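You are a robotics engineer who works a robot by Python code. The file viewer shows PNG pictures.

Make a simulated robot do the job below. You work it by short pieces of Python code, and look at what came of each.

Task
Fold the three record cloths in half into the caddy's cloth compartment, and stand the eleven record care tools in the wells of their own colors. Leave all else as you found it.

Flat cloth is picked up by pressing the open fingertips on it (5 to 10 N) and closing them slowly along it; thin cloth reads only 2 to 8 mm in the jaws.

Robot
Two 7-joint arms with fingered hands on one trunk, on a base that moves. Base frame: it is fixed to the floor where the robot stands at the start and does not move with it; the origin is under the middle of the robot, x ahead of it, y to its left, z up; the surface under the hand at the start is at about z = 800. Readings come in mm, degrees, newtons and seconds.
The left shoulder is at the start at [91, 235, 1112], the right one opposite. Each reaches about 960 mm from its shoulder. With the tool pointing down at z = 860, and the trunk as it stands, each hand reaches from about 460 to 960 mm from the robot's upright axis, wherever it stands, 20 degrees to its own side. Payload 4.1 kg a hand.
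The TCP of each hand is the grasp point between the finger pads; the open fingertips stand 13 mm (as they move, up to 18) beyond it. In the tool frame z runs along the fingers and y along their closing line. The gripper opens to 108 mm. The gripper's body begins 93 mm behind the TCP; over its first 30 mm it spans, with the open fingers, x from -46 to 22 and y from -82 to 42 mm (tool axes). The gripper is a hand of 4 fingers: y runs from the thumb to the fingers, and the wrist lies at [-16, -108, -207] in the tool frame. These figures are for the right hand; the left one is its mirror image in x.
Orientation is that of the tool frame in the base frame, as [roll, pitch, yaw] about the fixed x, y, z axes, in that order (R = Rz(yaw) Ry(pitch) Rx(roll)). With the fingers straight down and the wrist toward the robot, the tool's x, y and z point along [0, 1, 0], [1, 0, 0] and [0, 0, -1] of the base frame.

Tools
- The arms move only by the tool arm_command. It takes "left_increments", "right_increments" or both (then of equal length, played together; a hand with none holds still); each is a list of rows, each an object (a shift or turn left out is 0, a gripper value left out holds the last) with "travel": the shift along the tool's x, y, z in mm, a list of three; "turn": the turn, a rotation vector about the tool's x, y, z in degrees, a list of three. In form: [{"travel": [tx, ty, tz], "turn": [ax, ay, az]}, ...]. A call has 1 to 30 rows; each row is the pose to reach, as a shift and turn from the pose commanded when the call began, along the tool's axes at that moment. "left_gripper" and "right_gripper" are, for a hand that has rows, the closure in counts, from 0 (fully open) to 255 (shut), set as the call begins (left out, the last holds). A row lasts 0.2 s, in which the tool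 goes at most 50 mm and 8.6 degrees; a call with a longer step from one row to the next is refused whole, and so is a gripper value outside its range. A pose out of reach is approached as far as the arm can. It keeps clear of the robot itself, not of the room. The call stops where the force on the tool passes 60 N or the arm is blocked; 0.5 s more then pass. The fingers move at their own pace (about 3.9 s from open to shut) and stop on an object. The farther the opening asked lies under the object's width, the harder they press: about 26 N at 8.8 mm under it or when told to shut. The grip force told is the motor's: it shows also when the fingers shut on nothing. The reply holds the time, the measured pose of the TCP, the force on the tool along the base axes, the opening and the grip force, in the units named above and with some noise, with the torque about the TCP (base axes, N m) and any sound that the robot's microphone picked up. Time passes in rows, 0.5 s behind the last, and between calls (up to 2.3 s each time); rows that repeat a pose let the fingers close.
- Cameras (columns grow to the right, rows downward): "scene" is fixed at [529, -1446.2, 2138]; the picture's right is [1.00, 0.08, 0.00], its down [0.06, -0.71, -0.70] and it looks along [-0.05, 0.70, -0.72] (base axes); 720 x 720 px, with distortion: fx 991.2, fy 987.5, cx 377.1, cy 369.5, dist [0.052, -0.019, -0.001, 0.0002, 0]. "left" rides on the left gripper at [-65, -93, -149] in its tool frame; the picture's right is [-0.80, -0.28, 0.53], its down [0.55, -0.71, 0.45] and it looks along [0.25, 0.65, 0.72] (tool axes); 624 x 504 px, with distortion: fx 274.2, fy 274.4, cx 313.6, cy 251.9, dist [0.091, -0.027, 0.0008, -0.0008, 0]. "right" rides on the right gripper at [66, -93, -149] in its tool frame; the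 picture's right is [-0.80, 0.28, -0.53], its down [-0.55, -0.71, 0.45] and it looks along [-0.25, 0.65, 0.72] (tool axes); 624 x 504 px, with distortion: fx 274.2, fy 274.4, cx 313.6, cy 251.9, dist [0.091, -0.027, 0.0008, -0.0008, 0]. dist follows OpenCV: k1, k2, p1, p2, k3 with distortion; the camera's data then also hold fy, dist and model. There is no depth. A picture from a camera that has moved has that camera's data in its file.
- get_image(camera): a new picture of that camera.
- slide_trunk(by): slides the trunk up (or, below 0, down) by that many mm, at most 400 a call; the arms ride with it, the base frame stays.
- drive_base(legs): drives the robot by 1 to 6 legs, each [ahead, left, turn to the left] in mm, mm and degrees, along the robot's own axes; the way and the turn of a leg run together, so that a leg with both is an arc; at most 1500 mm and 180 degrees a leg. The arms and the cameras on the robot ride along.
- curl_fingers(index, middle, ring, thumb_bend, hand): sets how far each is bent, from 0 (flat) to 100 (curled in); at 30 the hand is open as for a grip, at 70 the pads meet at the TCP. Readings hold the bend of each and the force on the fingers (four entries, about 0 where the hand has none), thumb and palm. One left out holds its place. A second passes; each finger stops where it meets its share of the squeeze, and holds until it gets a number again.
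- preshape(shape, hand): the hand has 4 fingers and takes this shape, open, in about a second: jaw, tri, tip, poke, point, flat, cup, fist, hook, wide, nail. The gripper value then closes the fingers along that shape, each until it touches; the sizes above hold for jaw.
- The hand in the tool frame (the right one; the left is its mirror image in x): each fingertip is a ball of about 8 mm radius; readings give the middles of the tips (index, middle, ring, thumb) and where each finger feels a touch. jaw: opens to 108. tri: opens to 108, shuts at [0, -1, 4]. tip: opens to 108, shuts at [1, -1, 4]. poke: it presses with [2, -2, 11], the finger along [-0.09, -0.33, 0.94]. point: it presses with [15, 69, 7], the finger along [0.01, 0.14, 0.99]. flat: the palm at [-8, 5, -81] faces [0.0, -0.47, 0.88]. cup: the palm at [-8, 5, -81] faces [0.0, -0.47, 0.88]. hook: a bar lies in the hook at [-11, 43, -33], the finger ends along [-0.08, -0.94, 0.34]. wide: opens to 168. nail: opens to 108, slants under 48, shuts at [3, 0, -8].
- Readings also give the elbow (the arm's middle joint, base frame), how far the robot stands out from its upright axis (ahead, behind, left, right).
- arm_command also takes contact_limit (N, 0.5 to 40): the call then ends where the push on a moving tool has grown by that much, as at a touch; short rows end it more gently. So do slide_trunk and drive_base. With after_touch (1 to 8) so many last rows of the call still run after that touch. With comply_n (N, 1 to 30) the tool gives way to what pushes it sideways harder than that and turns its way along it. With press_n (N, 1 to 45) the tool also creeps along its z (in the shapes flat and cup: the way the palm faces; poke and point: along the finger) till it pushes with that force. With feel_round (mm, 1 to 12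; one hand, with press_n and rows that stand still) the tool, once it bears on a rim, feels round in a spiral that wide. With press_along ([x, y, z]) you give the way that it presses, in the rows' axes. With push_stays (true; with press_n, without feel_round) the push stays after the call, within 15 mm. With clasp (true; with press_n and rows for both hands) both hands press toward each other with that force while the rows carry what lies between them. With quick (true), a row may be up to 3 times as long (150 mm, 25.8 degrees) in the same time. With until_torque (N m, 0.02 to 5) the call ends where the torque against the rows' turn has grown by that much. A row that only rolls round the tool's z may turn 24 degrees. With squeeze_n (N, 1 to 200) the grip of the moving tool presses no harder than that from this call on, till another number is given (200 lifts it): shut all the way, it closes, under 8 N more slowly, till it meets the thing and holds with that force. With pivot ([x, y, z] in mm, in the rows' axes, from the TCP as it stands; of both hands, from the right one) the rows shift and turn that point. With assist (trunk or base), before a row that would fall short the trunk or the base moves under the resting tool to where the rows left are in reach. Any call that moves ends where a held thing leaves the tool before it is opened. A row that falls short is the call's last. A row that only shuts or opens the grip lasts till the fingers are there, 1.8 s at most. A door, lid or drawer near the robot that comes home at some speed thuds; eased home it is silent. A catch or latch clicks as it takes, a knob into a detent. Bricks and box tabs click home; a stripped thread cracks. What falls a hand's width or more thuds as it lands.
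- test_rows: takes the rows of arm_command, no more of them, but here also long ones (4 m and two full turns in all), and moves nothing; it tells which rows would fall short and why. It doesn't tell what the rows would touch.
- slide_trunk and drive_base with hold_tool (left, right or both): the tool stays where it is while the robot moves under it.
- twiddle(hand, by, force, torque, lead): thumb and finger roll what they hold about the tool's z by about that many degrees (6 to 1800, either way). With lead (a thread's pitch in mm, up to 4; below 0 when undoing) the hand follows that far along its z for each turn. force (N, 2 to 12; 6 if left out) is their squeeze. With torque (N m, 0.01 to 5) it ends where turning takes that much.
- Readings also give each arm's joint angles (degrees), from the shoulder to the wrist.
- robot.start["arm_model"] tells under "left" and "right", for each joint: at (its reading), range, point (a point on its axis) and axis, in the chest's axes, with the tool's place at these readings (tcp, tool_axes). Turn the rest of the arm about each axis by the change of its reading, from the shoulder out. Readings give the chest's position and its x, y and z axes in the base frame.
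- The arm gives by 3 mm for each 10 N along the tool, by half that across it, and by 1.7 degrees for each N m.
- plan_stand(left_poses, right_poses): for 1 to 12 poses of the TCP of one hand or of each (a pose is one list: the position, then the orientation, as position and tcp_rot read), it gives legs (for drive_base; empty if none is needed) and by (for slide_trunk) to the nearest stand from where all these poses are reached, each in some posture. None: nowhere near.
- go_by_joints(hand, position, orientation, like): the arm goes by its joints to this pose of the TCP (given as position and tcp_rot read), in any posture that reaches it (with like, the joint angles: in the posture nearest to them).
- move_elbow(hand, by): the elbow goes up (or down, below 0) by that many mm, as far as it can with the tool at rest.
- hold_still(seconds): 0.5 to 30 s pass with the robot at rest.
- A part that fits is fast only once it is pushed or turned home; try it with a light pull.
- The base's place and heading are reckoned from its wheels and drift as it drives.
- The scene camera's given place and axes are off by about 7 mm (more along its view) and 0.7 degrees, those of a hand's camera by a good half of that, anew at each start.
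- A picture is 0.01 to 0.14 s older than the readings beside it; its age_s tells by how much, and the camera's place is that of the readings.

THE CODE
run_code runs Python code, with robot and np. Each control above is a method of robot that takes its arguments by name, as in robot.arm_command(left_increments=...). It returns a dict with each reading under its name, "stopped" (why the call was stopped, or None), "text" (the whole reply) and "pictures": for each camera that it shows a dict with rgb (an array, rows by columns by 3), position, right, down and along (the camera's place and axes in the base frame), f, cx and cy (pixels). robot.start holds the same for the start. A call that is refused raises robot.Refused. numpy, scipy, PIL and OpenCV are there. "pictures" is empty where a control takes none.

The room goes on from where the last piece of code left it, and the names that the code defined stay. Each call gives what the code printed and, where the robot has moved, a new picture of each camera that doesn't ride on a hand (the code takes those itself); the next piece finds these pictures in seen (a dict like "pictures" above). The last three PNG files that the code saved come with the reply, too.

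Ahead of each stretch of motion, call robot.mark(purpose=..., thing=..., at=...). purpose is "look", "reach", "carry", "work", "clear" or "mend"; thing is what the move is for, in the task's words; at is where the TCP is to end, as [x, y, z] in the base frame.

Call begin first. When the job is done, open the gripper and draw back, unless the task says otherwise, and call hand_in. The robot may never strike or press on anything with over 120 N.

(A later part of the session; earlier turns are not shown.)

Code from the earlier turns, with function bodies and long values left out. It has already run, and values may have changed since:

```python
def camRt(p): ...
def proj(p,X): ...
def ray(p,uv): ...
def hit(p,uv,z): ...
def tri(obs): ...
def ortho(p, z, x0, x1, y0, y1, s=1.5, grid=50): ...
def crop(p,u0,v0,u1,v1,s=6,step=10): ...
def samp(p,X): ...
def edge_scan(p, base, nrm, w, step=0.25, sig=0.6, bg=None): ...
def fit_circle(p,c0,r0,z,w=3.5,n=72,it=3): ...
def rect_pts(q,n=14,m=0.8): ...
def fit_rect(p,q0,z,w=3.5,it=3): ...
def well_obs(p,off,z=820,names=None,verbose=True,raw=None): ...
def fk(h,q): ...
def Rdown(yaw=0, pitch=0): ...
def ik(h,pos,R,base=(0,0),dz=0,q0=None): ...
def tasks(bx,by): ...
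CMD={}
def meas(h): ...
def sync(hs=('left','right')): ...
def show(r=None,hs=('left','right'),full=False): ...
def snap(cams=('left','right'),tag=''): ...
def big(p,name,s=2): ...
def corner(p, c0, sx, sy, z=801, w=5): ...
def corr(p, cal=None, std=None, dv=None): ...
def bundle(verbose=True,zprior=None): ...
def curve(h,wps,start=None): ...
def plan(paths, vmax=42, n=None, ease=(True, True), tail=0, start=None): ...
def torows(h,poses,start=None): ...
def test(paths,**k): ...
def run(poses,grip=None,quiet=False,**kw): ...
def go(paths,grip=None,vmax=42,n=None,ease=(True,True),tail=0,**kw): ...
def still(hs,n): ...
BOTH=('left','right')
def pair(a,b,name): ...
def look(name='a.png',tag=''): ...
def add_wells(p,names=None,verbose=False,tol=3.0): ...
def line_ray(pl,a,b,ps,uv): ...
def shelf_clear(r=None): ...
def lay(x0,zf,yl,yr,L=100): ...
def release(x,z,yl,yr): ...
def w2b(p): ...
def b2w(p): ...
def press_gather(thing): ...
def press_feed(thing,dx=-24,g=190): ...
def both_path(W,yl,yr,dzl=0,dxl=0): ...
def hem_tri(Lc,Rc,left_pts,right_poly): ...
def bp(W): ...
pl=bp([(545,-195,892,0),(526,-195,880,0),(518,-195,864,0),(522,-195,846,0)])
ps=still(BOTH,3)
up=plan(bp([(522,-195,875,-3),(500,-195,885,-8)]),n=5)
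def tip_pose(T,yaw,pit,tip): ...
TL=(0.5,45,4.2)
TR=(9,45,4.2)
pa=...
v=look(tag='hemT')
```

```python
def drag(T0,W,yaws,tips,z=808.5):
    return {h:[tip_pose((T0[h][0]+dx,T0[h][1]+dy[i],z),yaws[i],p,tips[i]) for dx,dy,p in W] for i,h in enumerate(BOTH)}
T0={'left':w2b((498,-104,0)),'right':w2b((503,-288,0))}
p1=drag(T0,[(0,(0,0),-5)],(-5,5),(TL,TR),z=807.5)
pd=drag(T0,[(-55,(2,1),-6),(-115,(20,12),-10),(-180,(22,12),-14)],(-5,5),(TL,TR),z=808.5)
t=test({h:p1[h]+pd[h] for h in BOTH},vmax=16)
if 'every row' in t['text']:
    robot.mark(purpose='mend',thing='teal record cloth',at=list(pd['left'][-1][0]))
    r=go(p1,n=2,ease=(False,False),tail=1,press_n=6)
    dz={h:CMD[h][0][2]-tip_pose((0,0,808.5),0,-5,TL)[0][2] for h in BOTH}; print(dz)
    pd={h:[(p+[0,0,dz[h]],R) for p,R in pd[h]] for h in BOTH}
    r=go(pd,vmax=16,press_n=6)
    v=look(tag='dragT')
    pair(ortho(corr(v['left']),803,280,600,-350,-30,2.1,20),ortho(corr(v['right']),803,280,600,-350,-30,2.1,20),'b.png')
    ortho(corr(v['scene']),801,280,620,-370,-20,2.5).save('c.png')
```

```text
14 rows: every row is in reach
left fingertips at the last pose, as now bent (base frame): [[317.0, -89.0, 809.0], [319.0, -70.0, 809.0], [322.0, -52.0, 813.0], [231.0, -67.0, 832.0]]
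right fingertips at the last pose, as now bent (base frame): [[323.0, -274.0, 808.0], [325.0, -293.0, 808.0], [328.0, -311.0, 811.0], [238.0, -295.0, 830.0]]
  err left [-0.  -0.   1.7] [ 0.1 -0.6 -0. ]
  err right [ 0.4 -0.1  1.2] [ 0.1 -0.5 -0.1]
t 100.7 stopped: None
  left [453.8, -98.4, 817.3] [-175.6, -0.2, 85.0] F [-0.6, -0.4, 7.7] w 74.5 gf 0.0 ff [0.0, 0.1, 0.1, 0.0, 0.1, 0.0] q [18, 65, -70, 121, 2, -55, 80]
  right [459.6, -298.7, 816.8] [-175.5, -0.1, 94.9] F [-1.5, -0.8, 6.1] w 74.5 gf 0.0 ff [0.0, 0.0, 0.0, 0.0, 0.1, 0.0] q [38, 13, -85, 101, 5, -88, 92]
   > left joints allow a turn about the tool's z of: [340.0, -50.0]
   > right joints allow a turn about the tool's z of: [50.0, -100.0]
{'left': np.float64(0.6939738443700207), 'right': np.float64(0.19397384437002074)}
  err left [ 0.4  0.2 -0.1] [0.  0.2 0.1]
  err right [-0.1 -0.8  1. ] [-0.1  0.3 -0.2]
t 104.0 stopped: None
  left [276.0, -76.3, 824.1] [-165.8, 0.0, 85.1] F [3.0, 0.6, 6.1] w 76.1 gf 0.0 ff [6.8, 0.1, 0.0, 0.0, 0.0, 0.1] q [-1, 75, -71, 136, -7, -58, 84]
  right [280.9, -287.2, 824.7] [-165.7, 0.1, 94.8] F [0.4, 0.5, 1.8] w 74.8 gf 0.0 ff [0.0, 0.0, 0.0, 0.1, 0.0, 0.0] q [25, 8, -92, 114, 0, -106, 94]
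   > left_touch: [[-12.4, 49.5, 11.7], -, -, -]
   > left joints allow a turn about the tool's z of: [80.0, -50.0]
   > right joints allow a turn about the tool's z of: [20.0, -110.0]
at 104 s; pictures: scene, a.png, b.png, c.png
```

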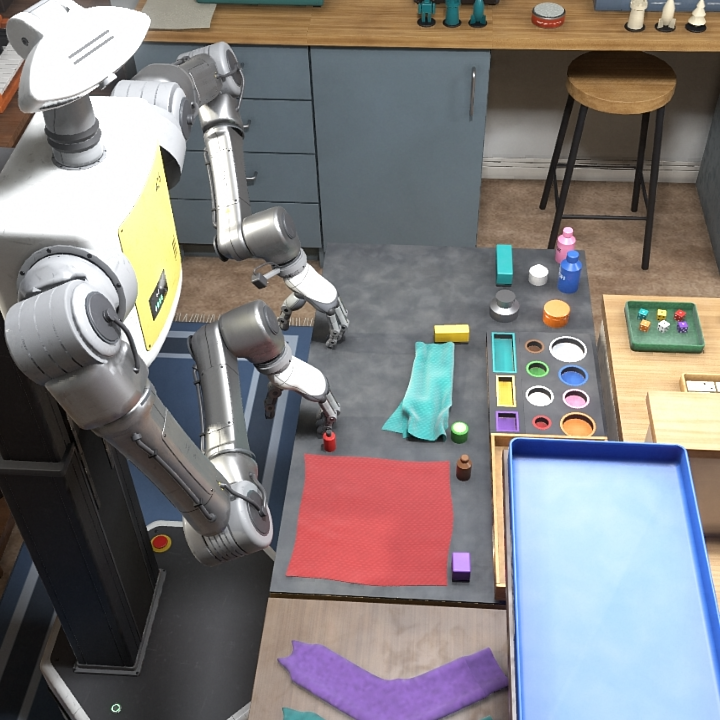

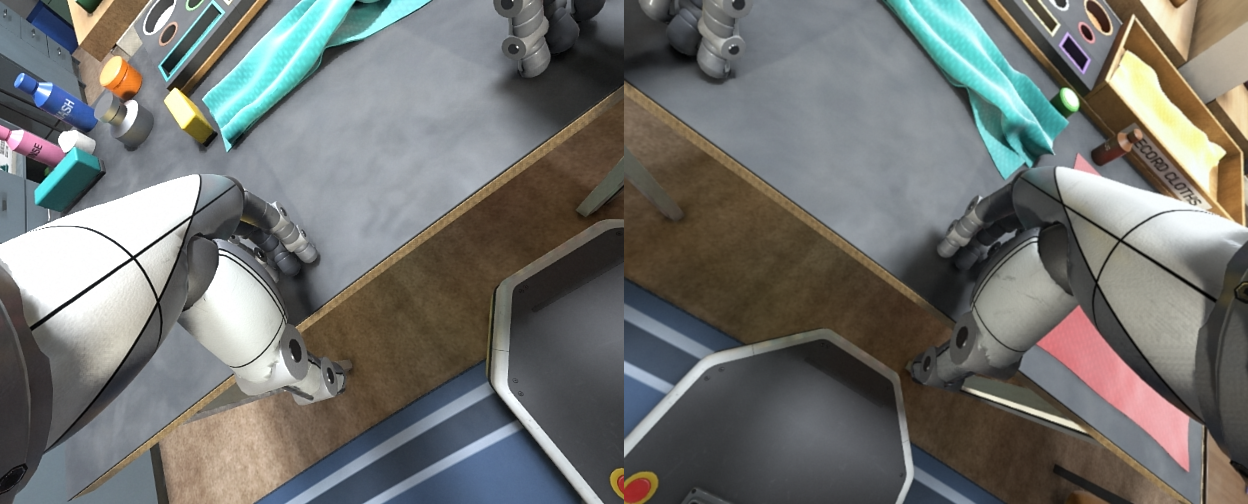

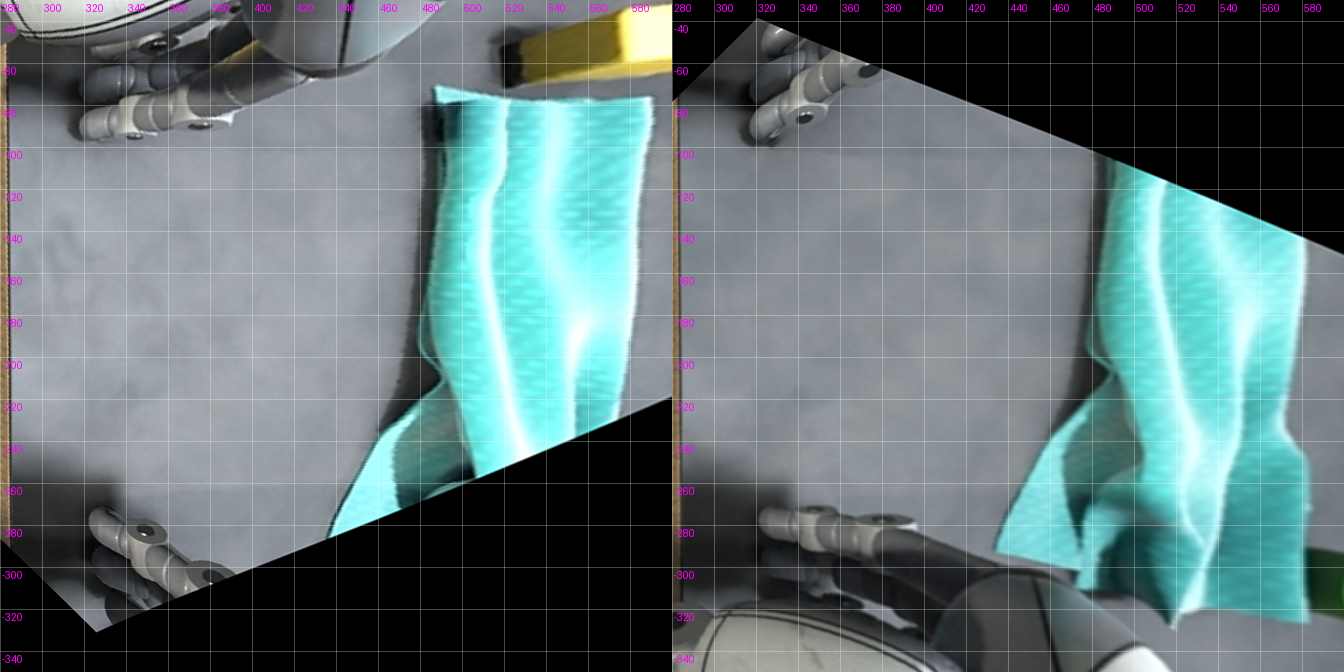

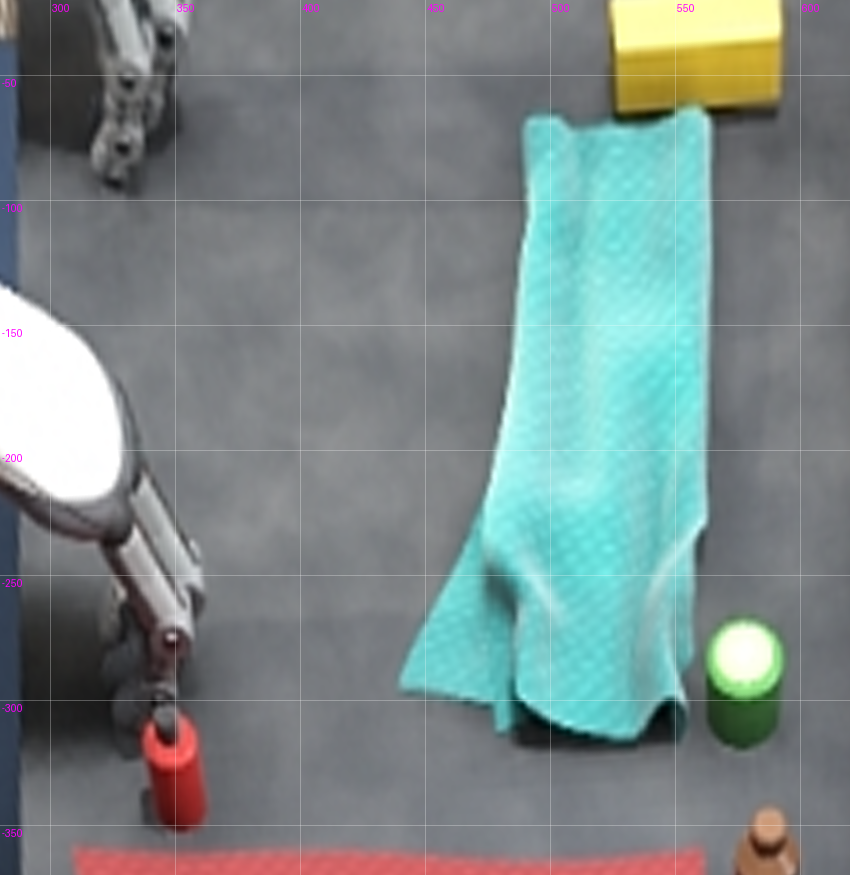

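```python
TL=(0.5,61.5,4.0); TR=(-0.5,61.5,4.2)
sync()
pa={'left':[(CMD['left'][0]+[8,-2,14],Rdown(-5,-12)),tip_pose(w2b((440,-112,840)),-5,-3,TL),tip_pose(w2b((470,-114,826)),-5,-2,TL)],
    'right':[(CMD['right'][0]+[8,6,14],Rdown(5,-12)),tip_pose(w2b((440,-268,840)),5,-3,TR),tip_pose(w2b((462,-270,826)),5,-2,TR)]}
t=test(pa)
if 'every row' in t['text']:
    robot.mark(purpose='mend',thing='teal record cloth',at=list(pa['left'][-1][0]))
    go(pa,grip={'left':0,'right':0},vmax=30)
    v=look(tag='hemT2')
    pair(ortho(corr(v['left']),803,400,620,-350,-50,2.6,20),ortho(corr(v['right']),803,400,620,-350,-50,2.6,20),'b.png')
    pair(crop(v['left'],240,40,520,300,3,20),crop(v['right'],60,20,340,280,3,20),'c.png')
```

```text
6 rows: every row is in reach
left fingertips at the last pose, as now bent (base frame): [[452.0, -119.0, 822.0], [453.0, -102.0, 822.0], [456.0, -83.0, 826.0], [363.0, -98.0, 827.0]]
right fingertips at the last pose, as now bent (base frame): [[445.0, -259.0, 826.0], [446.0, -278.0, 826.0], [449.0, -295.0, 830.0], [356.0, -281.0, 830.0]]
  err left [-1.4 -0.2 -3.1] [-0.   0.7  0.1]
  err right [ 0.6  0.1 -0.3] [-0.2  0.3  0.3]
t 105.9 stopped: None
  left [407.6, -107.0, 829.0] [-177.3, 0.1, 85.1] F [-1.6, -0.1, 0.6] w 104.8 gf 0.0 ff [0.0, 0.0, 0.0, 0.0, 0.0, 0.1] q [9, 66, -68, 128, -6, -58, 82]
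  right [401.2, -272.4, 832.0] [-177.7, 0.2, 95.3] F [-1.9, -0.6, 2.2] w 105.6 gf 0.0 ff [0.0, 0.0, 0.0, 0.1, 0.1, 0.0] q [33, 8, -88, 105, -3, -97, 92]
   > left joints allow a turn about the tool's z of: [330.0, -30.0]
   > right joints allow a turn about the tool's z of: [30.0, -180.0]
at 106 s; pictures: scene, a.png, b.png, c.png
```

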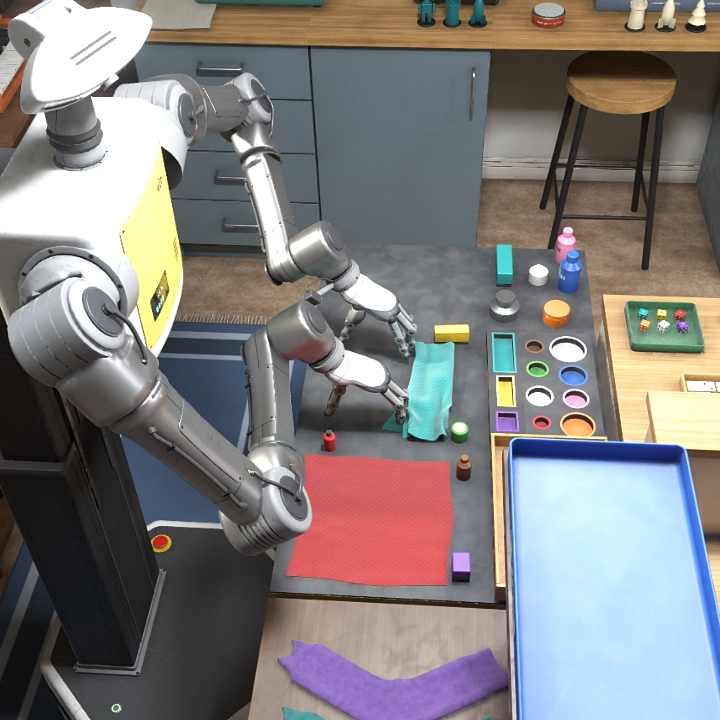

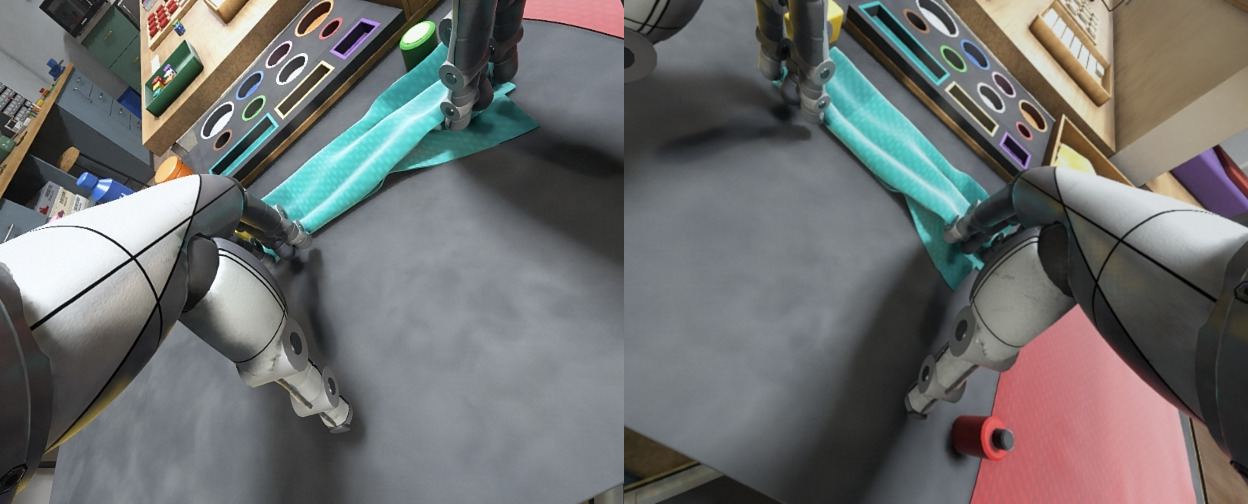

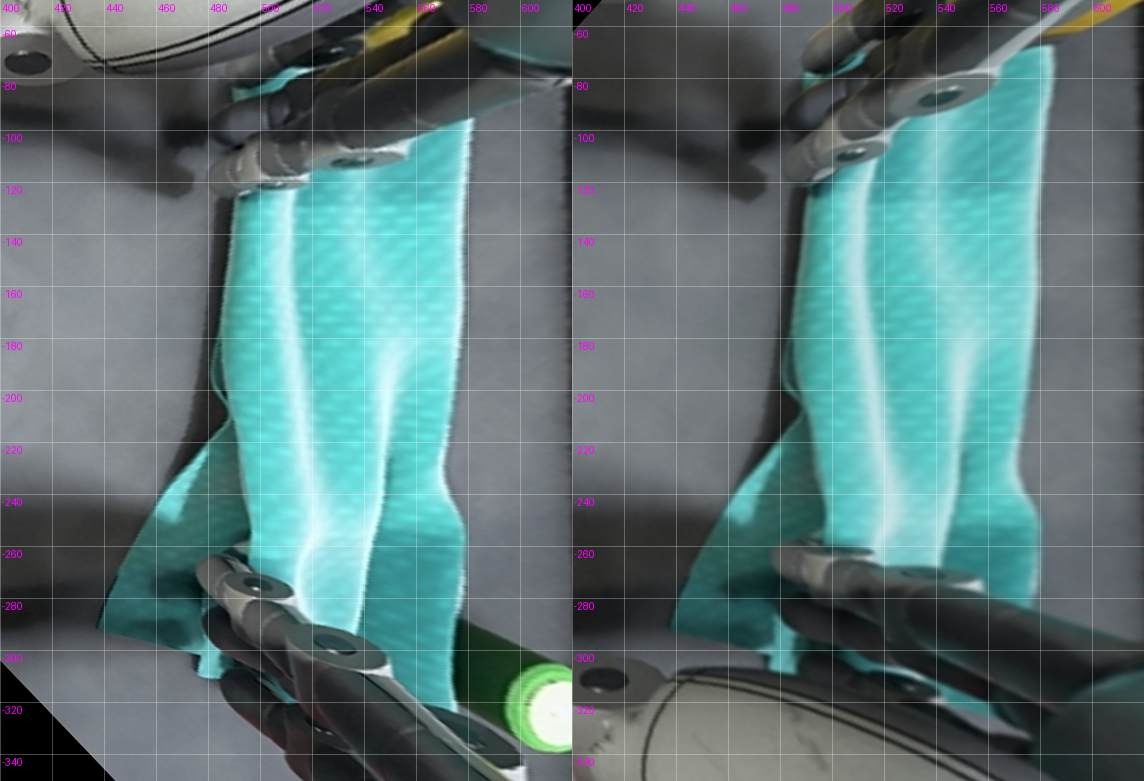

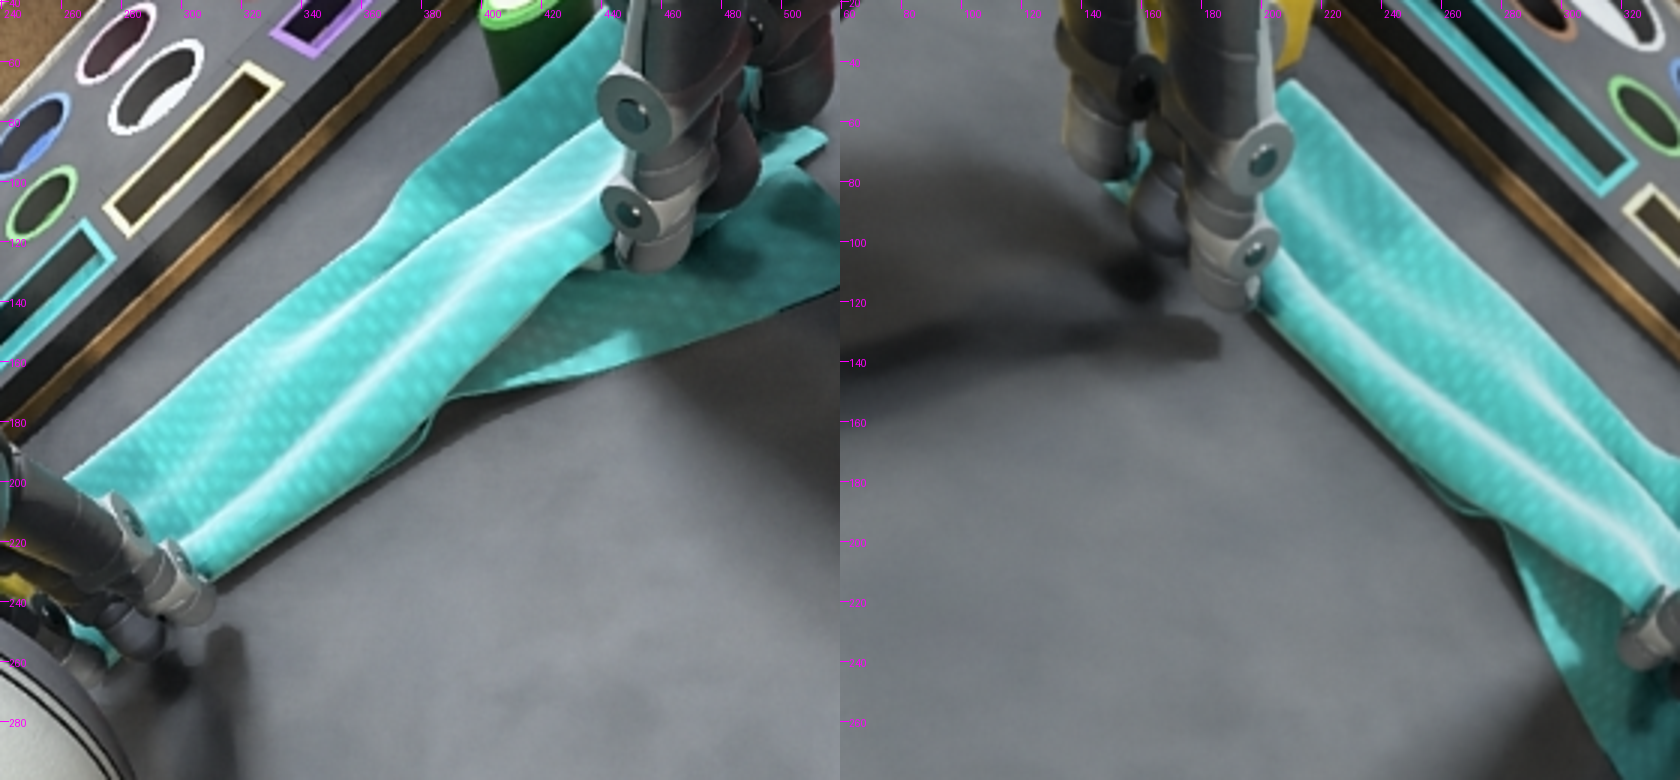

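```python
sync()
TL=(0.5,60.5,4.0); TR=(-0.5,60.5,4.2)
pa={'left':[tip_pose(w2b((474,-114,815)),-5,-2,TL),tip_pose(w2b((490,-114,813.5)),-5,-2,TL),tip_pose(w2b((513,-114,812.5)),-5,-2,TL)],
    'right':[tip_pose(w2b((464,-272,814)),5,-2,TR),tip_pose(w2b((471,-272,809.5)),5,-2,TR),tip_pose(w2b((471,-272,807.8)),5,-2,TR)]}
robot.mark(purpose='mend',thing='teal record cloth',at=list(pa['left'][-1][0]))
go(pa,n=8)
v=look(tag='hemT3')
pair(ortho(corr(v['left']),803,400,620,-350,-50,2.6,20),ortho(corr(v['right']),803,400,620,-350,-50,2.6,20),'b.png')
pair(crop(v['left'],240,40,520,320,3,20),crop(v['right'],60,20,340,300,3,20),'c.png')
```

```text
err left [-0.6  0.  -0.7] [ 0.   0.  -0.1]
  err right [-0.   0.6  1. ] [ 0.2 -0.4 -0.2]
t 107.8 stopped: None
  left [452.4, -107.0, 817.9] [-178.0, 0.0, 84.9] F [-1.5, -0.2, -0.4] w 104.8 gf 0.0 ff [0.1, 0.0, 0.1, 0.0, 0.1, 0.0] q [14, 63, -67, 121, -1, -56, 80]
  right [410.6, -273.8, 815.1] [-178.4, -0.2, 94.8] F [-0.9, -1.0, 1.8] w 105.0 gf 0.1 ff [0.0, 0.1, 0.0, 0.0, 0.0, 0.0] q [33, 9, -88, 102, -4, -93, 94]
   > left joints allow a turn about the tool's z of: [340.0, -30.0]
   > right joints allow a turn about the tool's z of: [40.0, -180.0]
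at 108 s; pictures: scene, a.png, b.png, c.png
```

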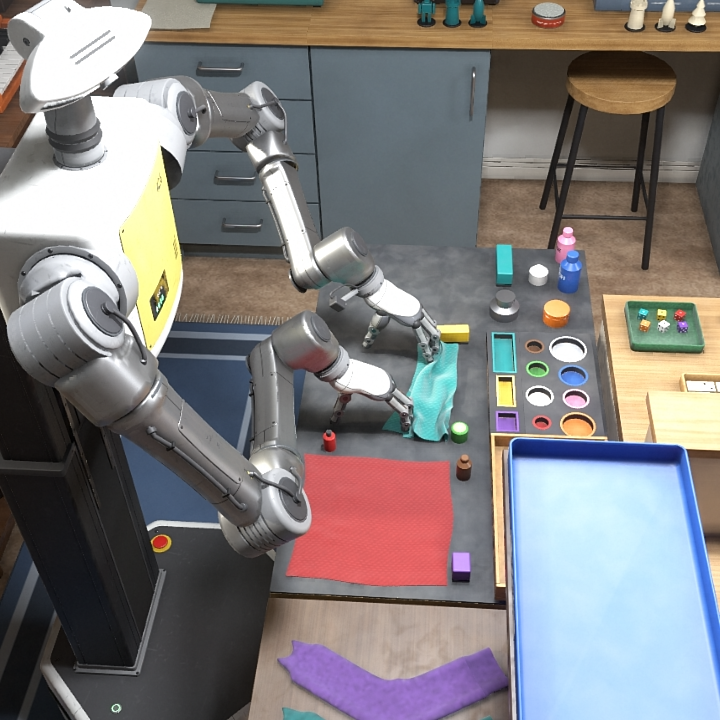

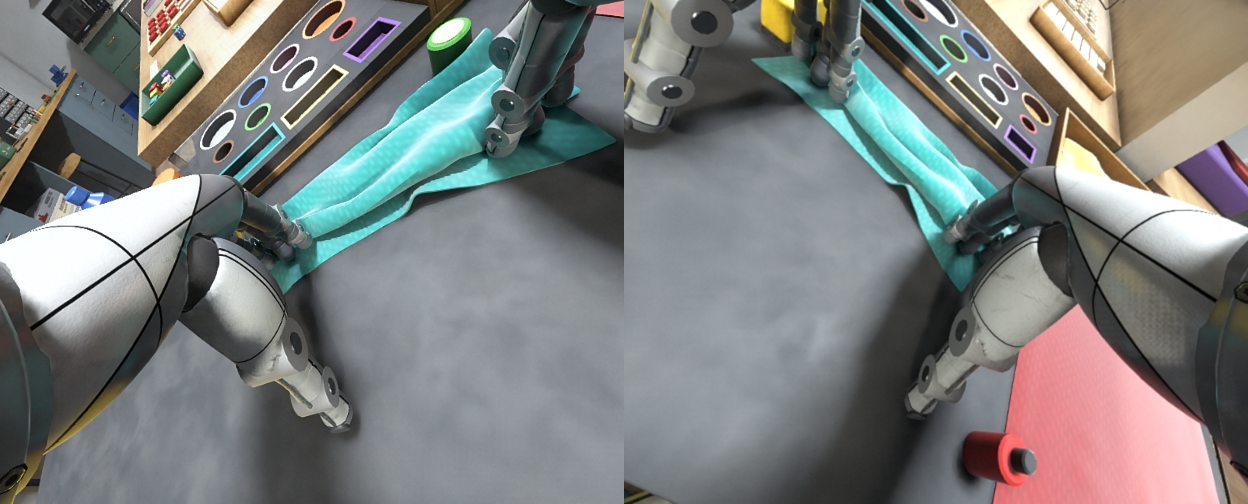

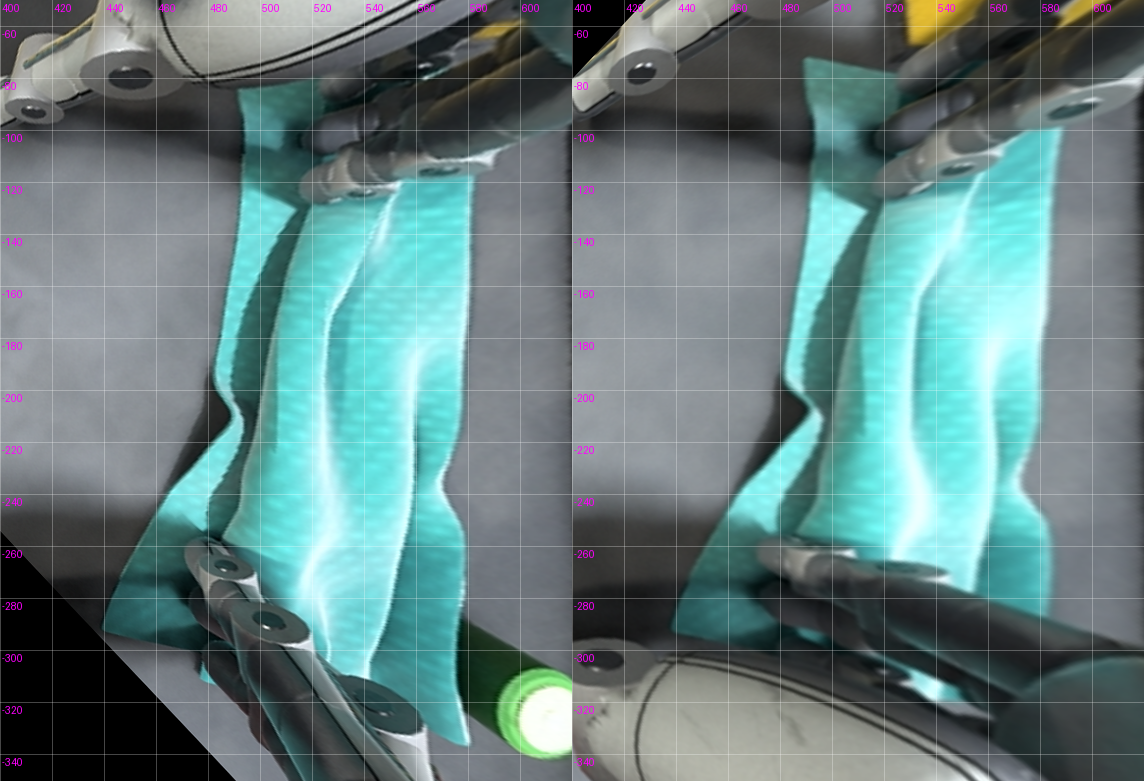

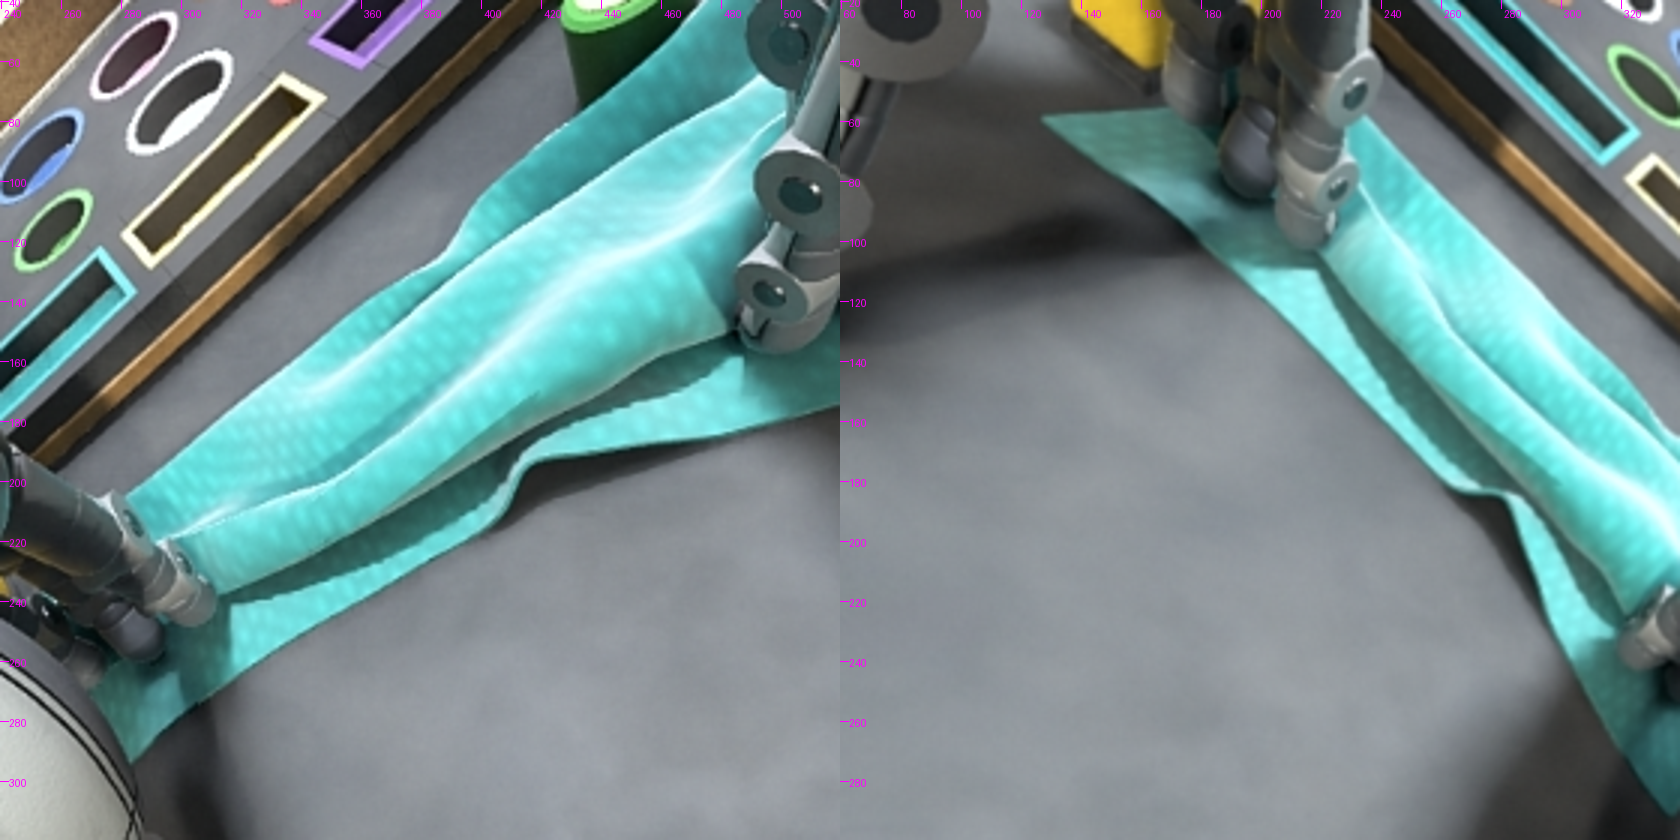

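```python
sync()
T0={'left':w2b((513,-114,0)),'right':w2b((471,-272,0))}
p1={'left':[tip_pose((*T0['left'][:2],807.8),-5,-2,TL)],'right':[tip_pose((*T0['right'][:2],807.8),5,-2,TR)]}
robot.mark(purpose='mend',thing='teal record cloth',at=[360,-105,814])
r=go(p1,n=2,ease=(False,False),tail=1,press_n=6)
pd={'left':[(CMD['left'][0]+[-90,2,0],Rdown(-5,-2))],'right':[(CMD['right'][0]+[-55,-6,0],Rdown(5,-2))]}
r=go(pd,vmax=12,press_n=6)
v=look(tag='dragT2')
pair(ortho(corr(v['left']),803,340,600,-350,-50,2.4,20),ortho(corr(v['right']),803,340,600,-350,-50,2.4,20),'b.png')
ortho(corr(v['scene']),801,280,620,-370,-20,2.5).save('c.png')
```

```text
err left [ 0.5 -0.8  0.3] [ 0.  -1.  -0.1]
  err right [-0.5  1.   1. ] [ 0.1 -0.6  0.3]
t 108.9 stopped: None
  left [453.5, -107.8, 814.2] [-179.0, -0.1, 84.9] F [-2.7, 0.7, 8.7] w 104.2 gf 0.0 ff [0.0, 0.1, 0.0, 0.1, 0.1, 0.0] q [13, 62, -66, 120, -3, -55, 80]
  right [410.1, -273.4, 815.1] [-178.6, 0.0, 95.3] F [-1.8, -1.3, 7.7] w 105.6 gf 0.0 ff [0.0, 0.1, 0.1, 0.0, 0.0, 0.1] q [33, 9, -88, 102, -4, -93, 93]
   > left joints allow a turn about the tool's z of: [340.0, -30.0]
   > right joints allow a turn about the tool's z of: [40.0, -180.0]
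  err left [ 2.5 -0.2  0.8] [ 0.2 -0.2 -0.1]
  err right [ 2.1 -0.7  0.5] [-0.1 -0.  -0.3]
t 111.4 stopped: None
  left [366.0, -106.0, 815.0] [-178.2, -0.2, 84.9] F [5.4, 0.3, 6.5] w 104.5 gf 0.1 ff [0.0, 0.0, 0.1, 0.0, 0.1, 0.1] q [1, 65, -66, 128, -14, -57, 83]
  right [357.2, -280.1, 815.6] [-178.0, 0.1, 94.7] F [3.7, -1.0, 4.5] w 104.5 gf 0.1 ff [0.0, 0.0, 0.1, 0.0, 0.0, 0.0] q [29, 8, -92, 106, -8, -98, 94]
   > left joints allow a turn about the tool's z of: [330.0, -40.0]
   > right joints allow a turn about the tool's z of: [30.0, -170.0]
at 111 s; pictures: scene, a.png, b.png, c.png
```

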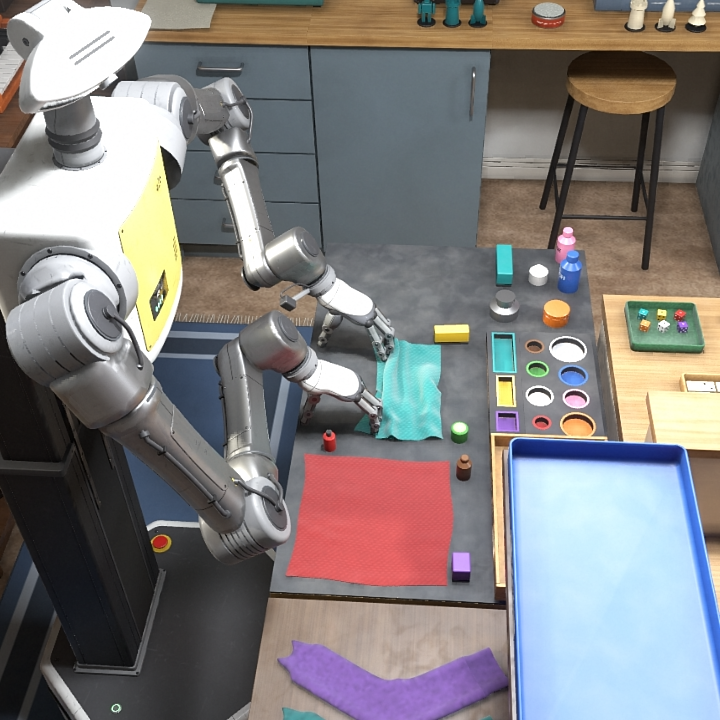

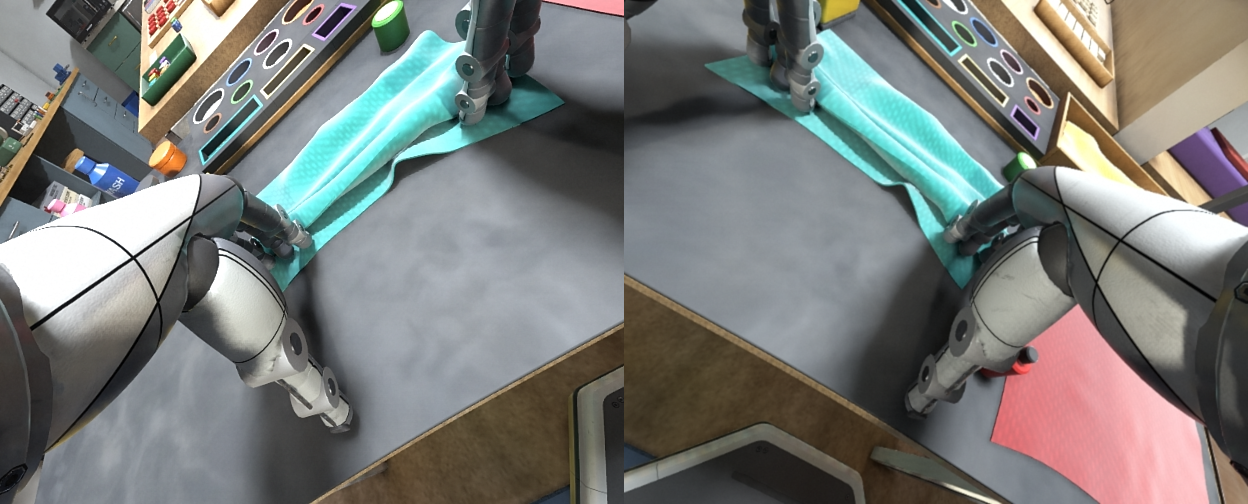

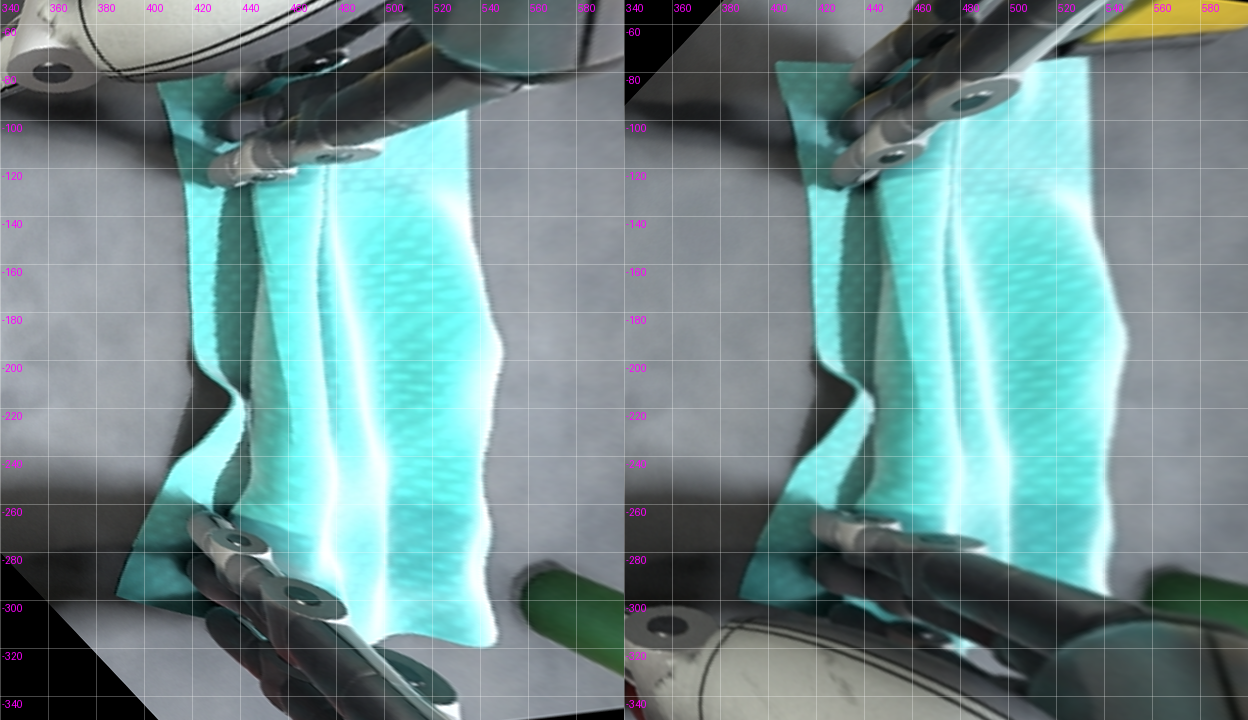

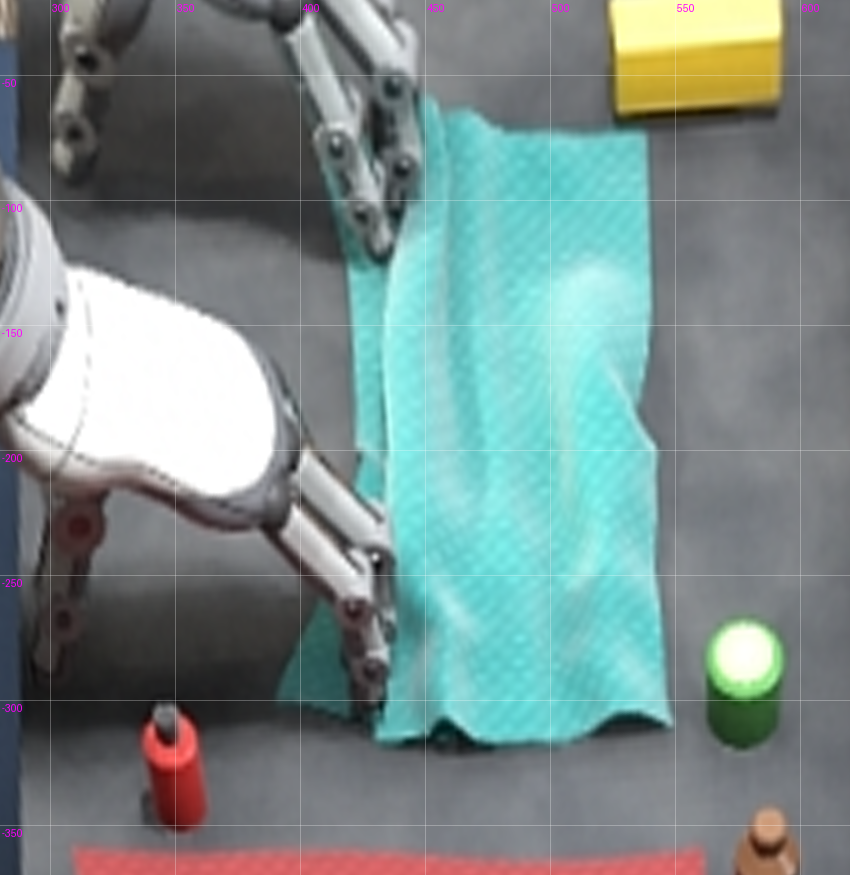

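```python
pd={'left':[(CMD['left'][0]+[-104,2,0],Rdown(-5,-2))],'right':[(CMD['right'][0]+[-90,-3,0],Rdown(5,-2))]}
t=test(pd,vmax=13)
if 'every row' in t['text']:
    robot.mark(purpose='mend',thing='teal record cloth',at=list(pd['left'][-1][0]))
    r=go(pd,vmax=13,press_n=6)
    v=look(tag='dragT3')
    pair(ortho(corr(v['left']),803,280,560,-350,-50,2.3,20),ortho(corr(v['right']),803,280,560,-350,-50,2.3,20),'b.png')
    ortho(corr(v['scene']),801,280,620,-370,-20,2.5).save('c.png')
```

```text
11 rows: every row is in reach
left fingertips at the last pose, as now bent (base frame): [[320.0, -117.0, 806.0], [324.0, -99.0, 806.0], [323.0, -80.0, 809.0], [199.0, -91.0, 815.0]]
right fingertips at the last pose, as now bent (base frame): [[325.0, -269.0, 808.0], [326.0, -288.0, 808.0], [330.0, -306.0, 811.0], [205.0, -296.0, 815.0]]
  err left [-1.2  0.5  0.4] [0.2 0.3 0. ]
  err right [-0.7 -0.5  0.2] [-0.2 -0.   0.2]
t 114.1 stopped: None
  left [260.8, -103.5, 815.4] [-177.7, -0.2, 85.0] F [3.7, -0.4, 4.6] w 104.5 gf 0.1 ff [0.0, 0.0, 0.0, 0.0, 0.0, 0.0] q [-15, 67, -65, 132, -30, -56, 87]
  right [266.5, -283.6, 815.8] [-178.0, 0.2, 95.2] F [2.6, 0.4, 5.4] w 105.3 gf 0.1 ff [0.0, 0.0, 0.1, 0.0, 0.1, 0.0] q [21, 7, -99, 110, -17, -105, 96]
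   > left joints allow a turn about the tool's z of: [310.0, -40.0]
   > right joints allow a turn about the tool's z of: [30.0, -160.0]
at 114 s; pictures: scene, a.png, b.png, c.png
```

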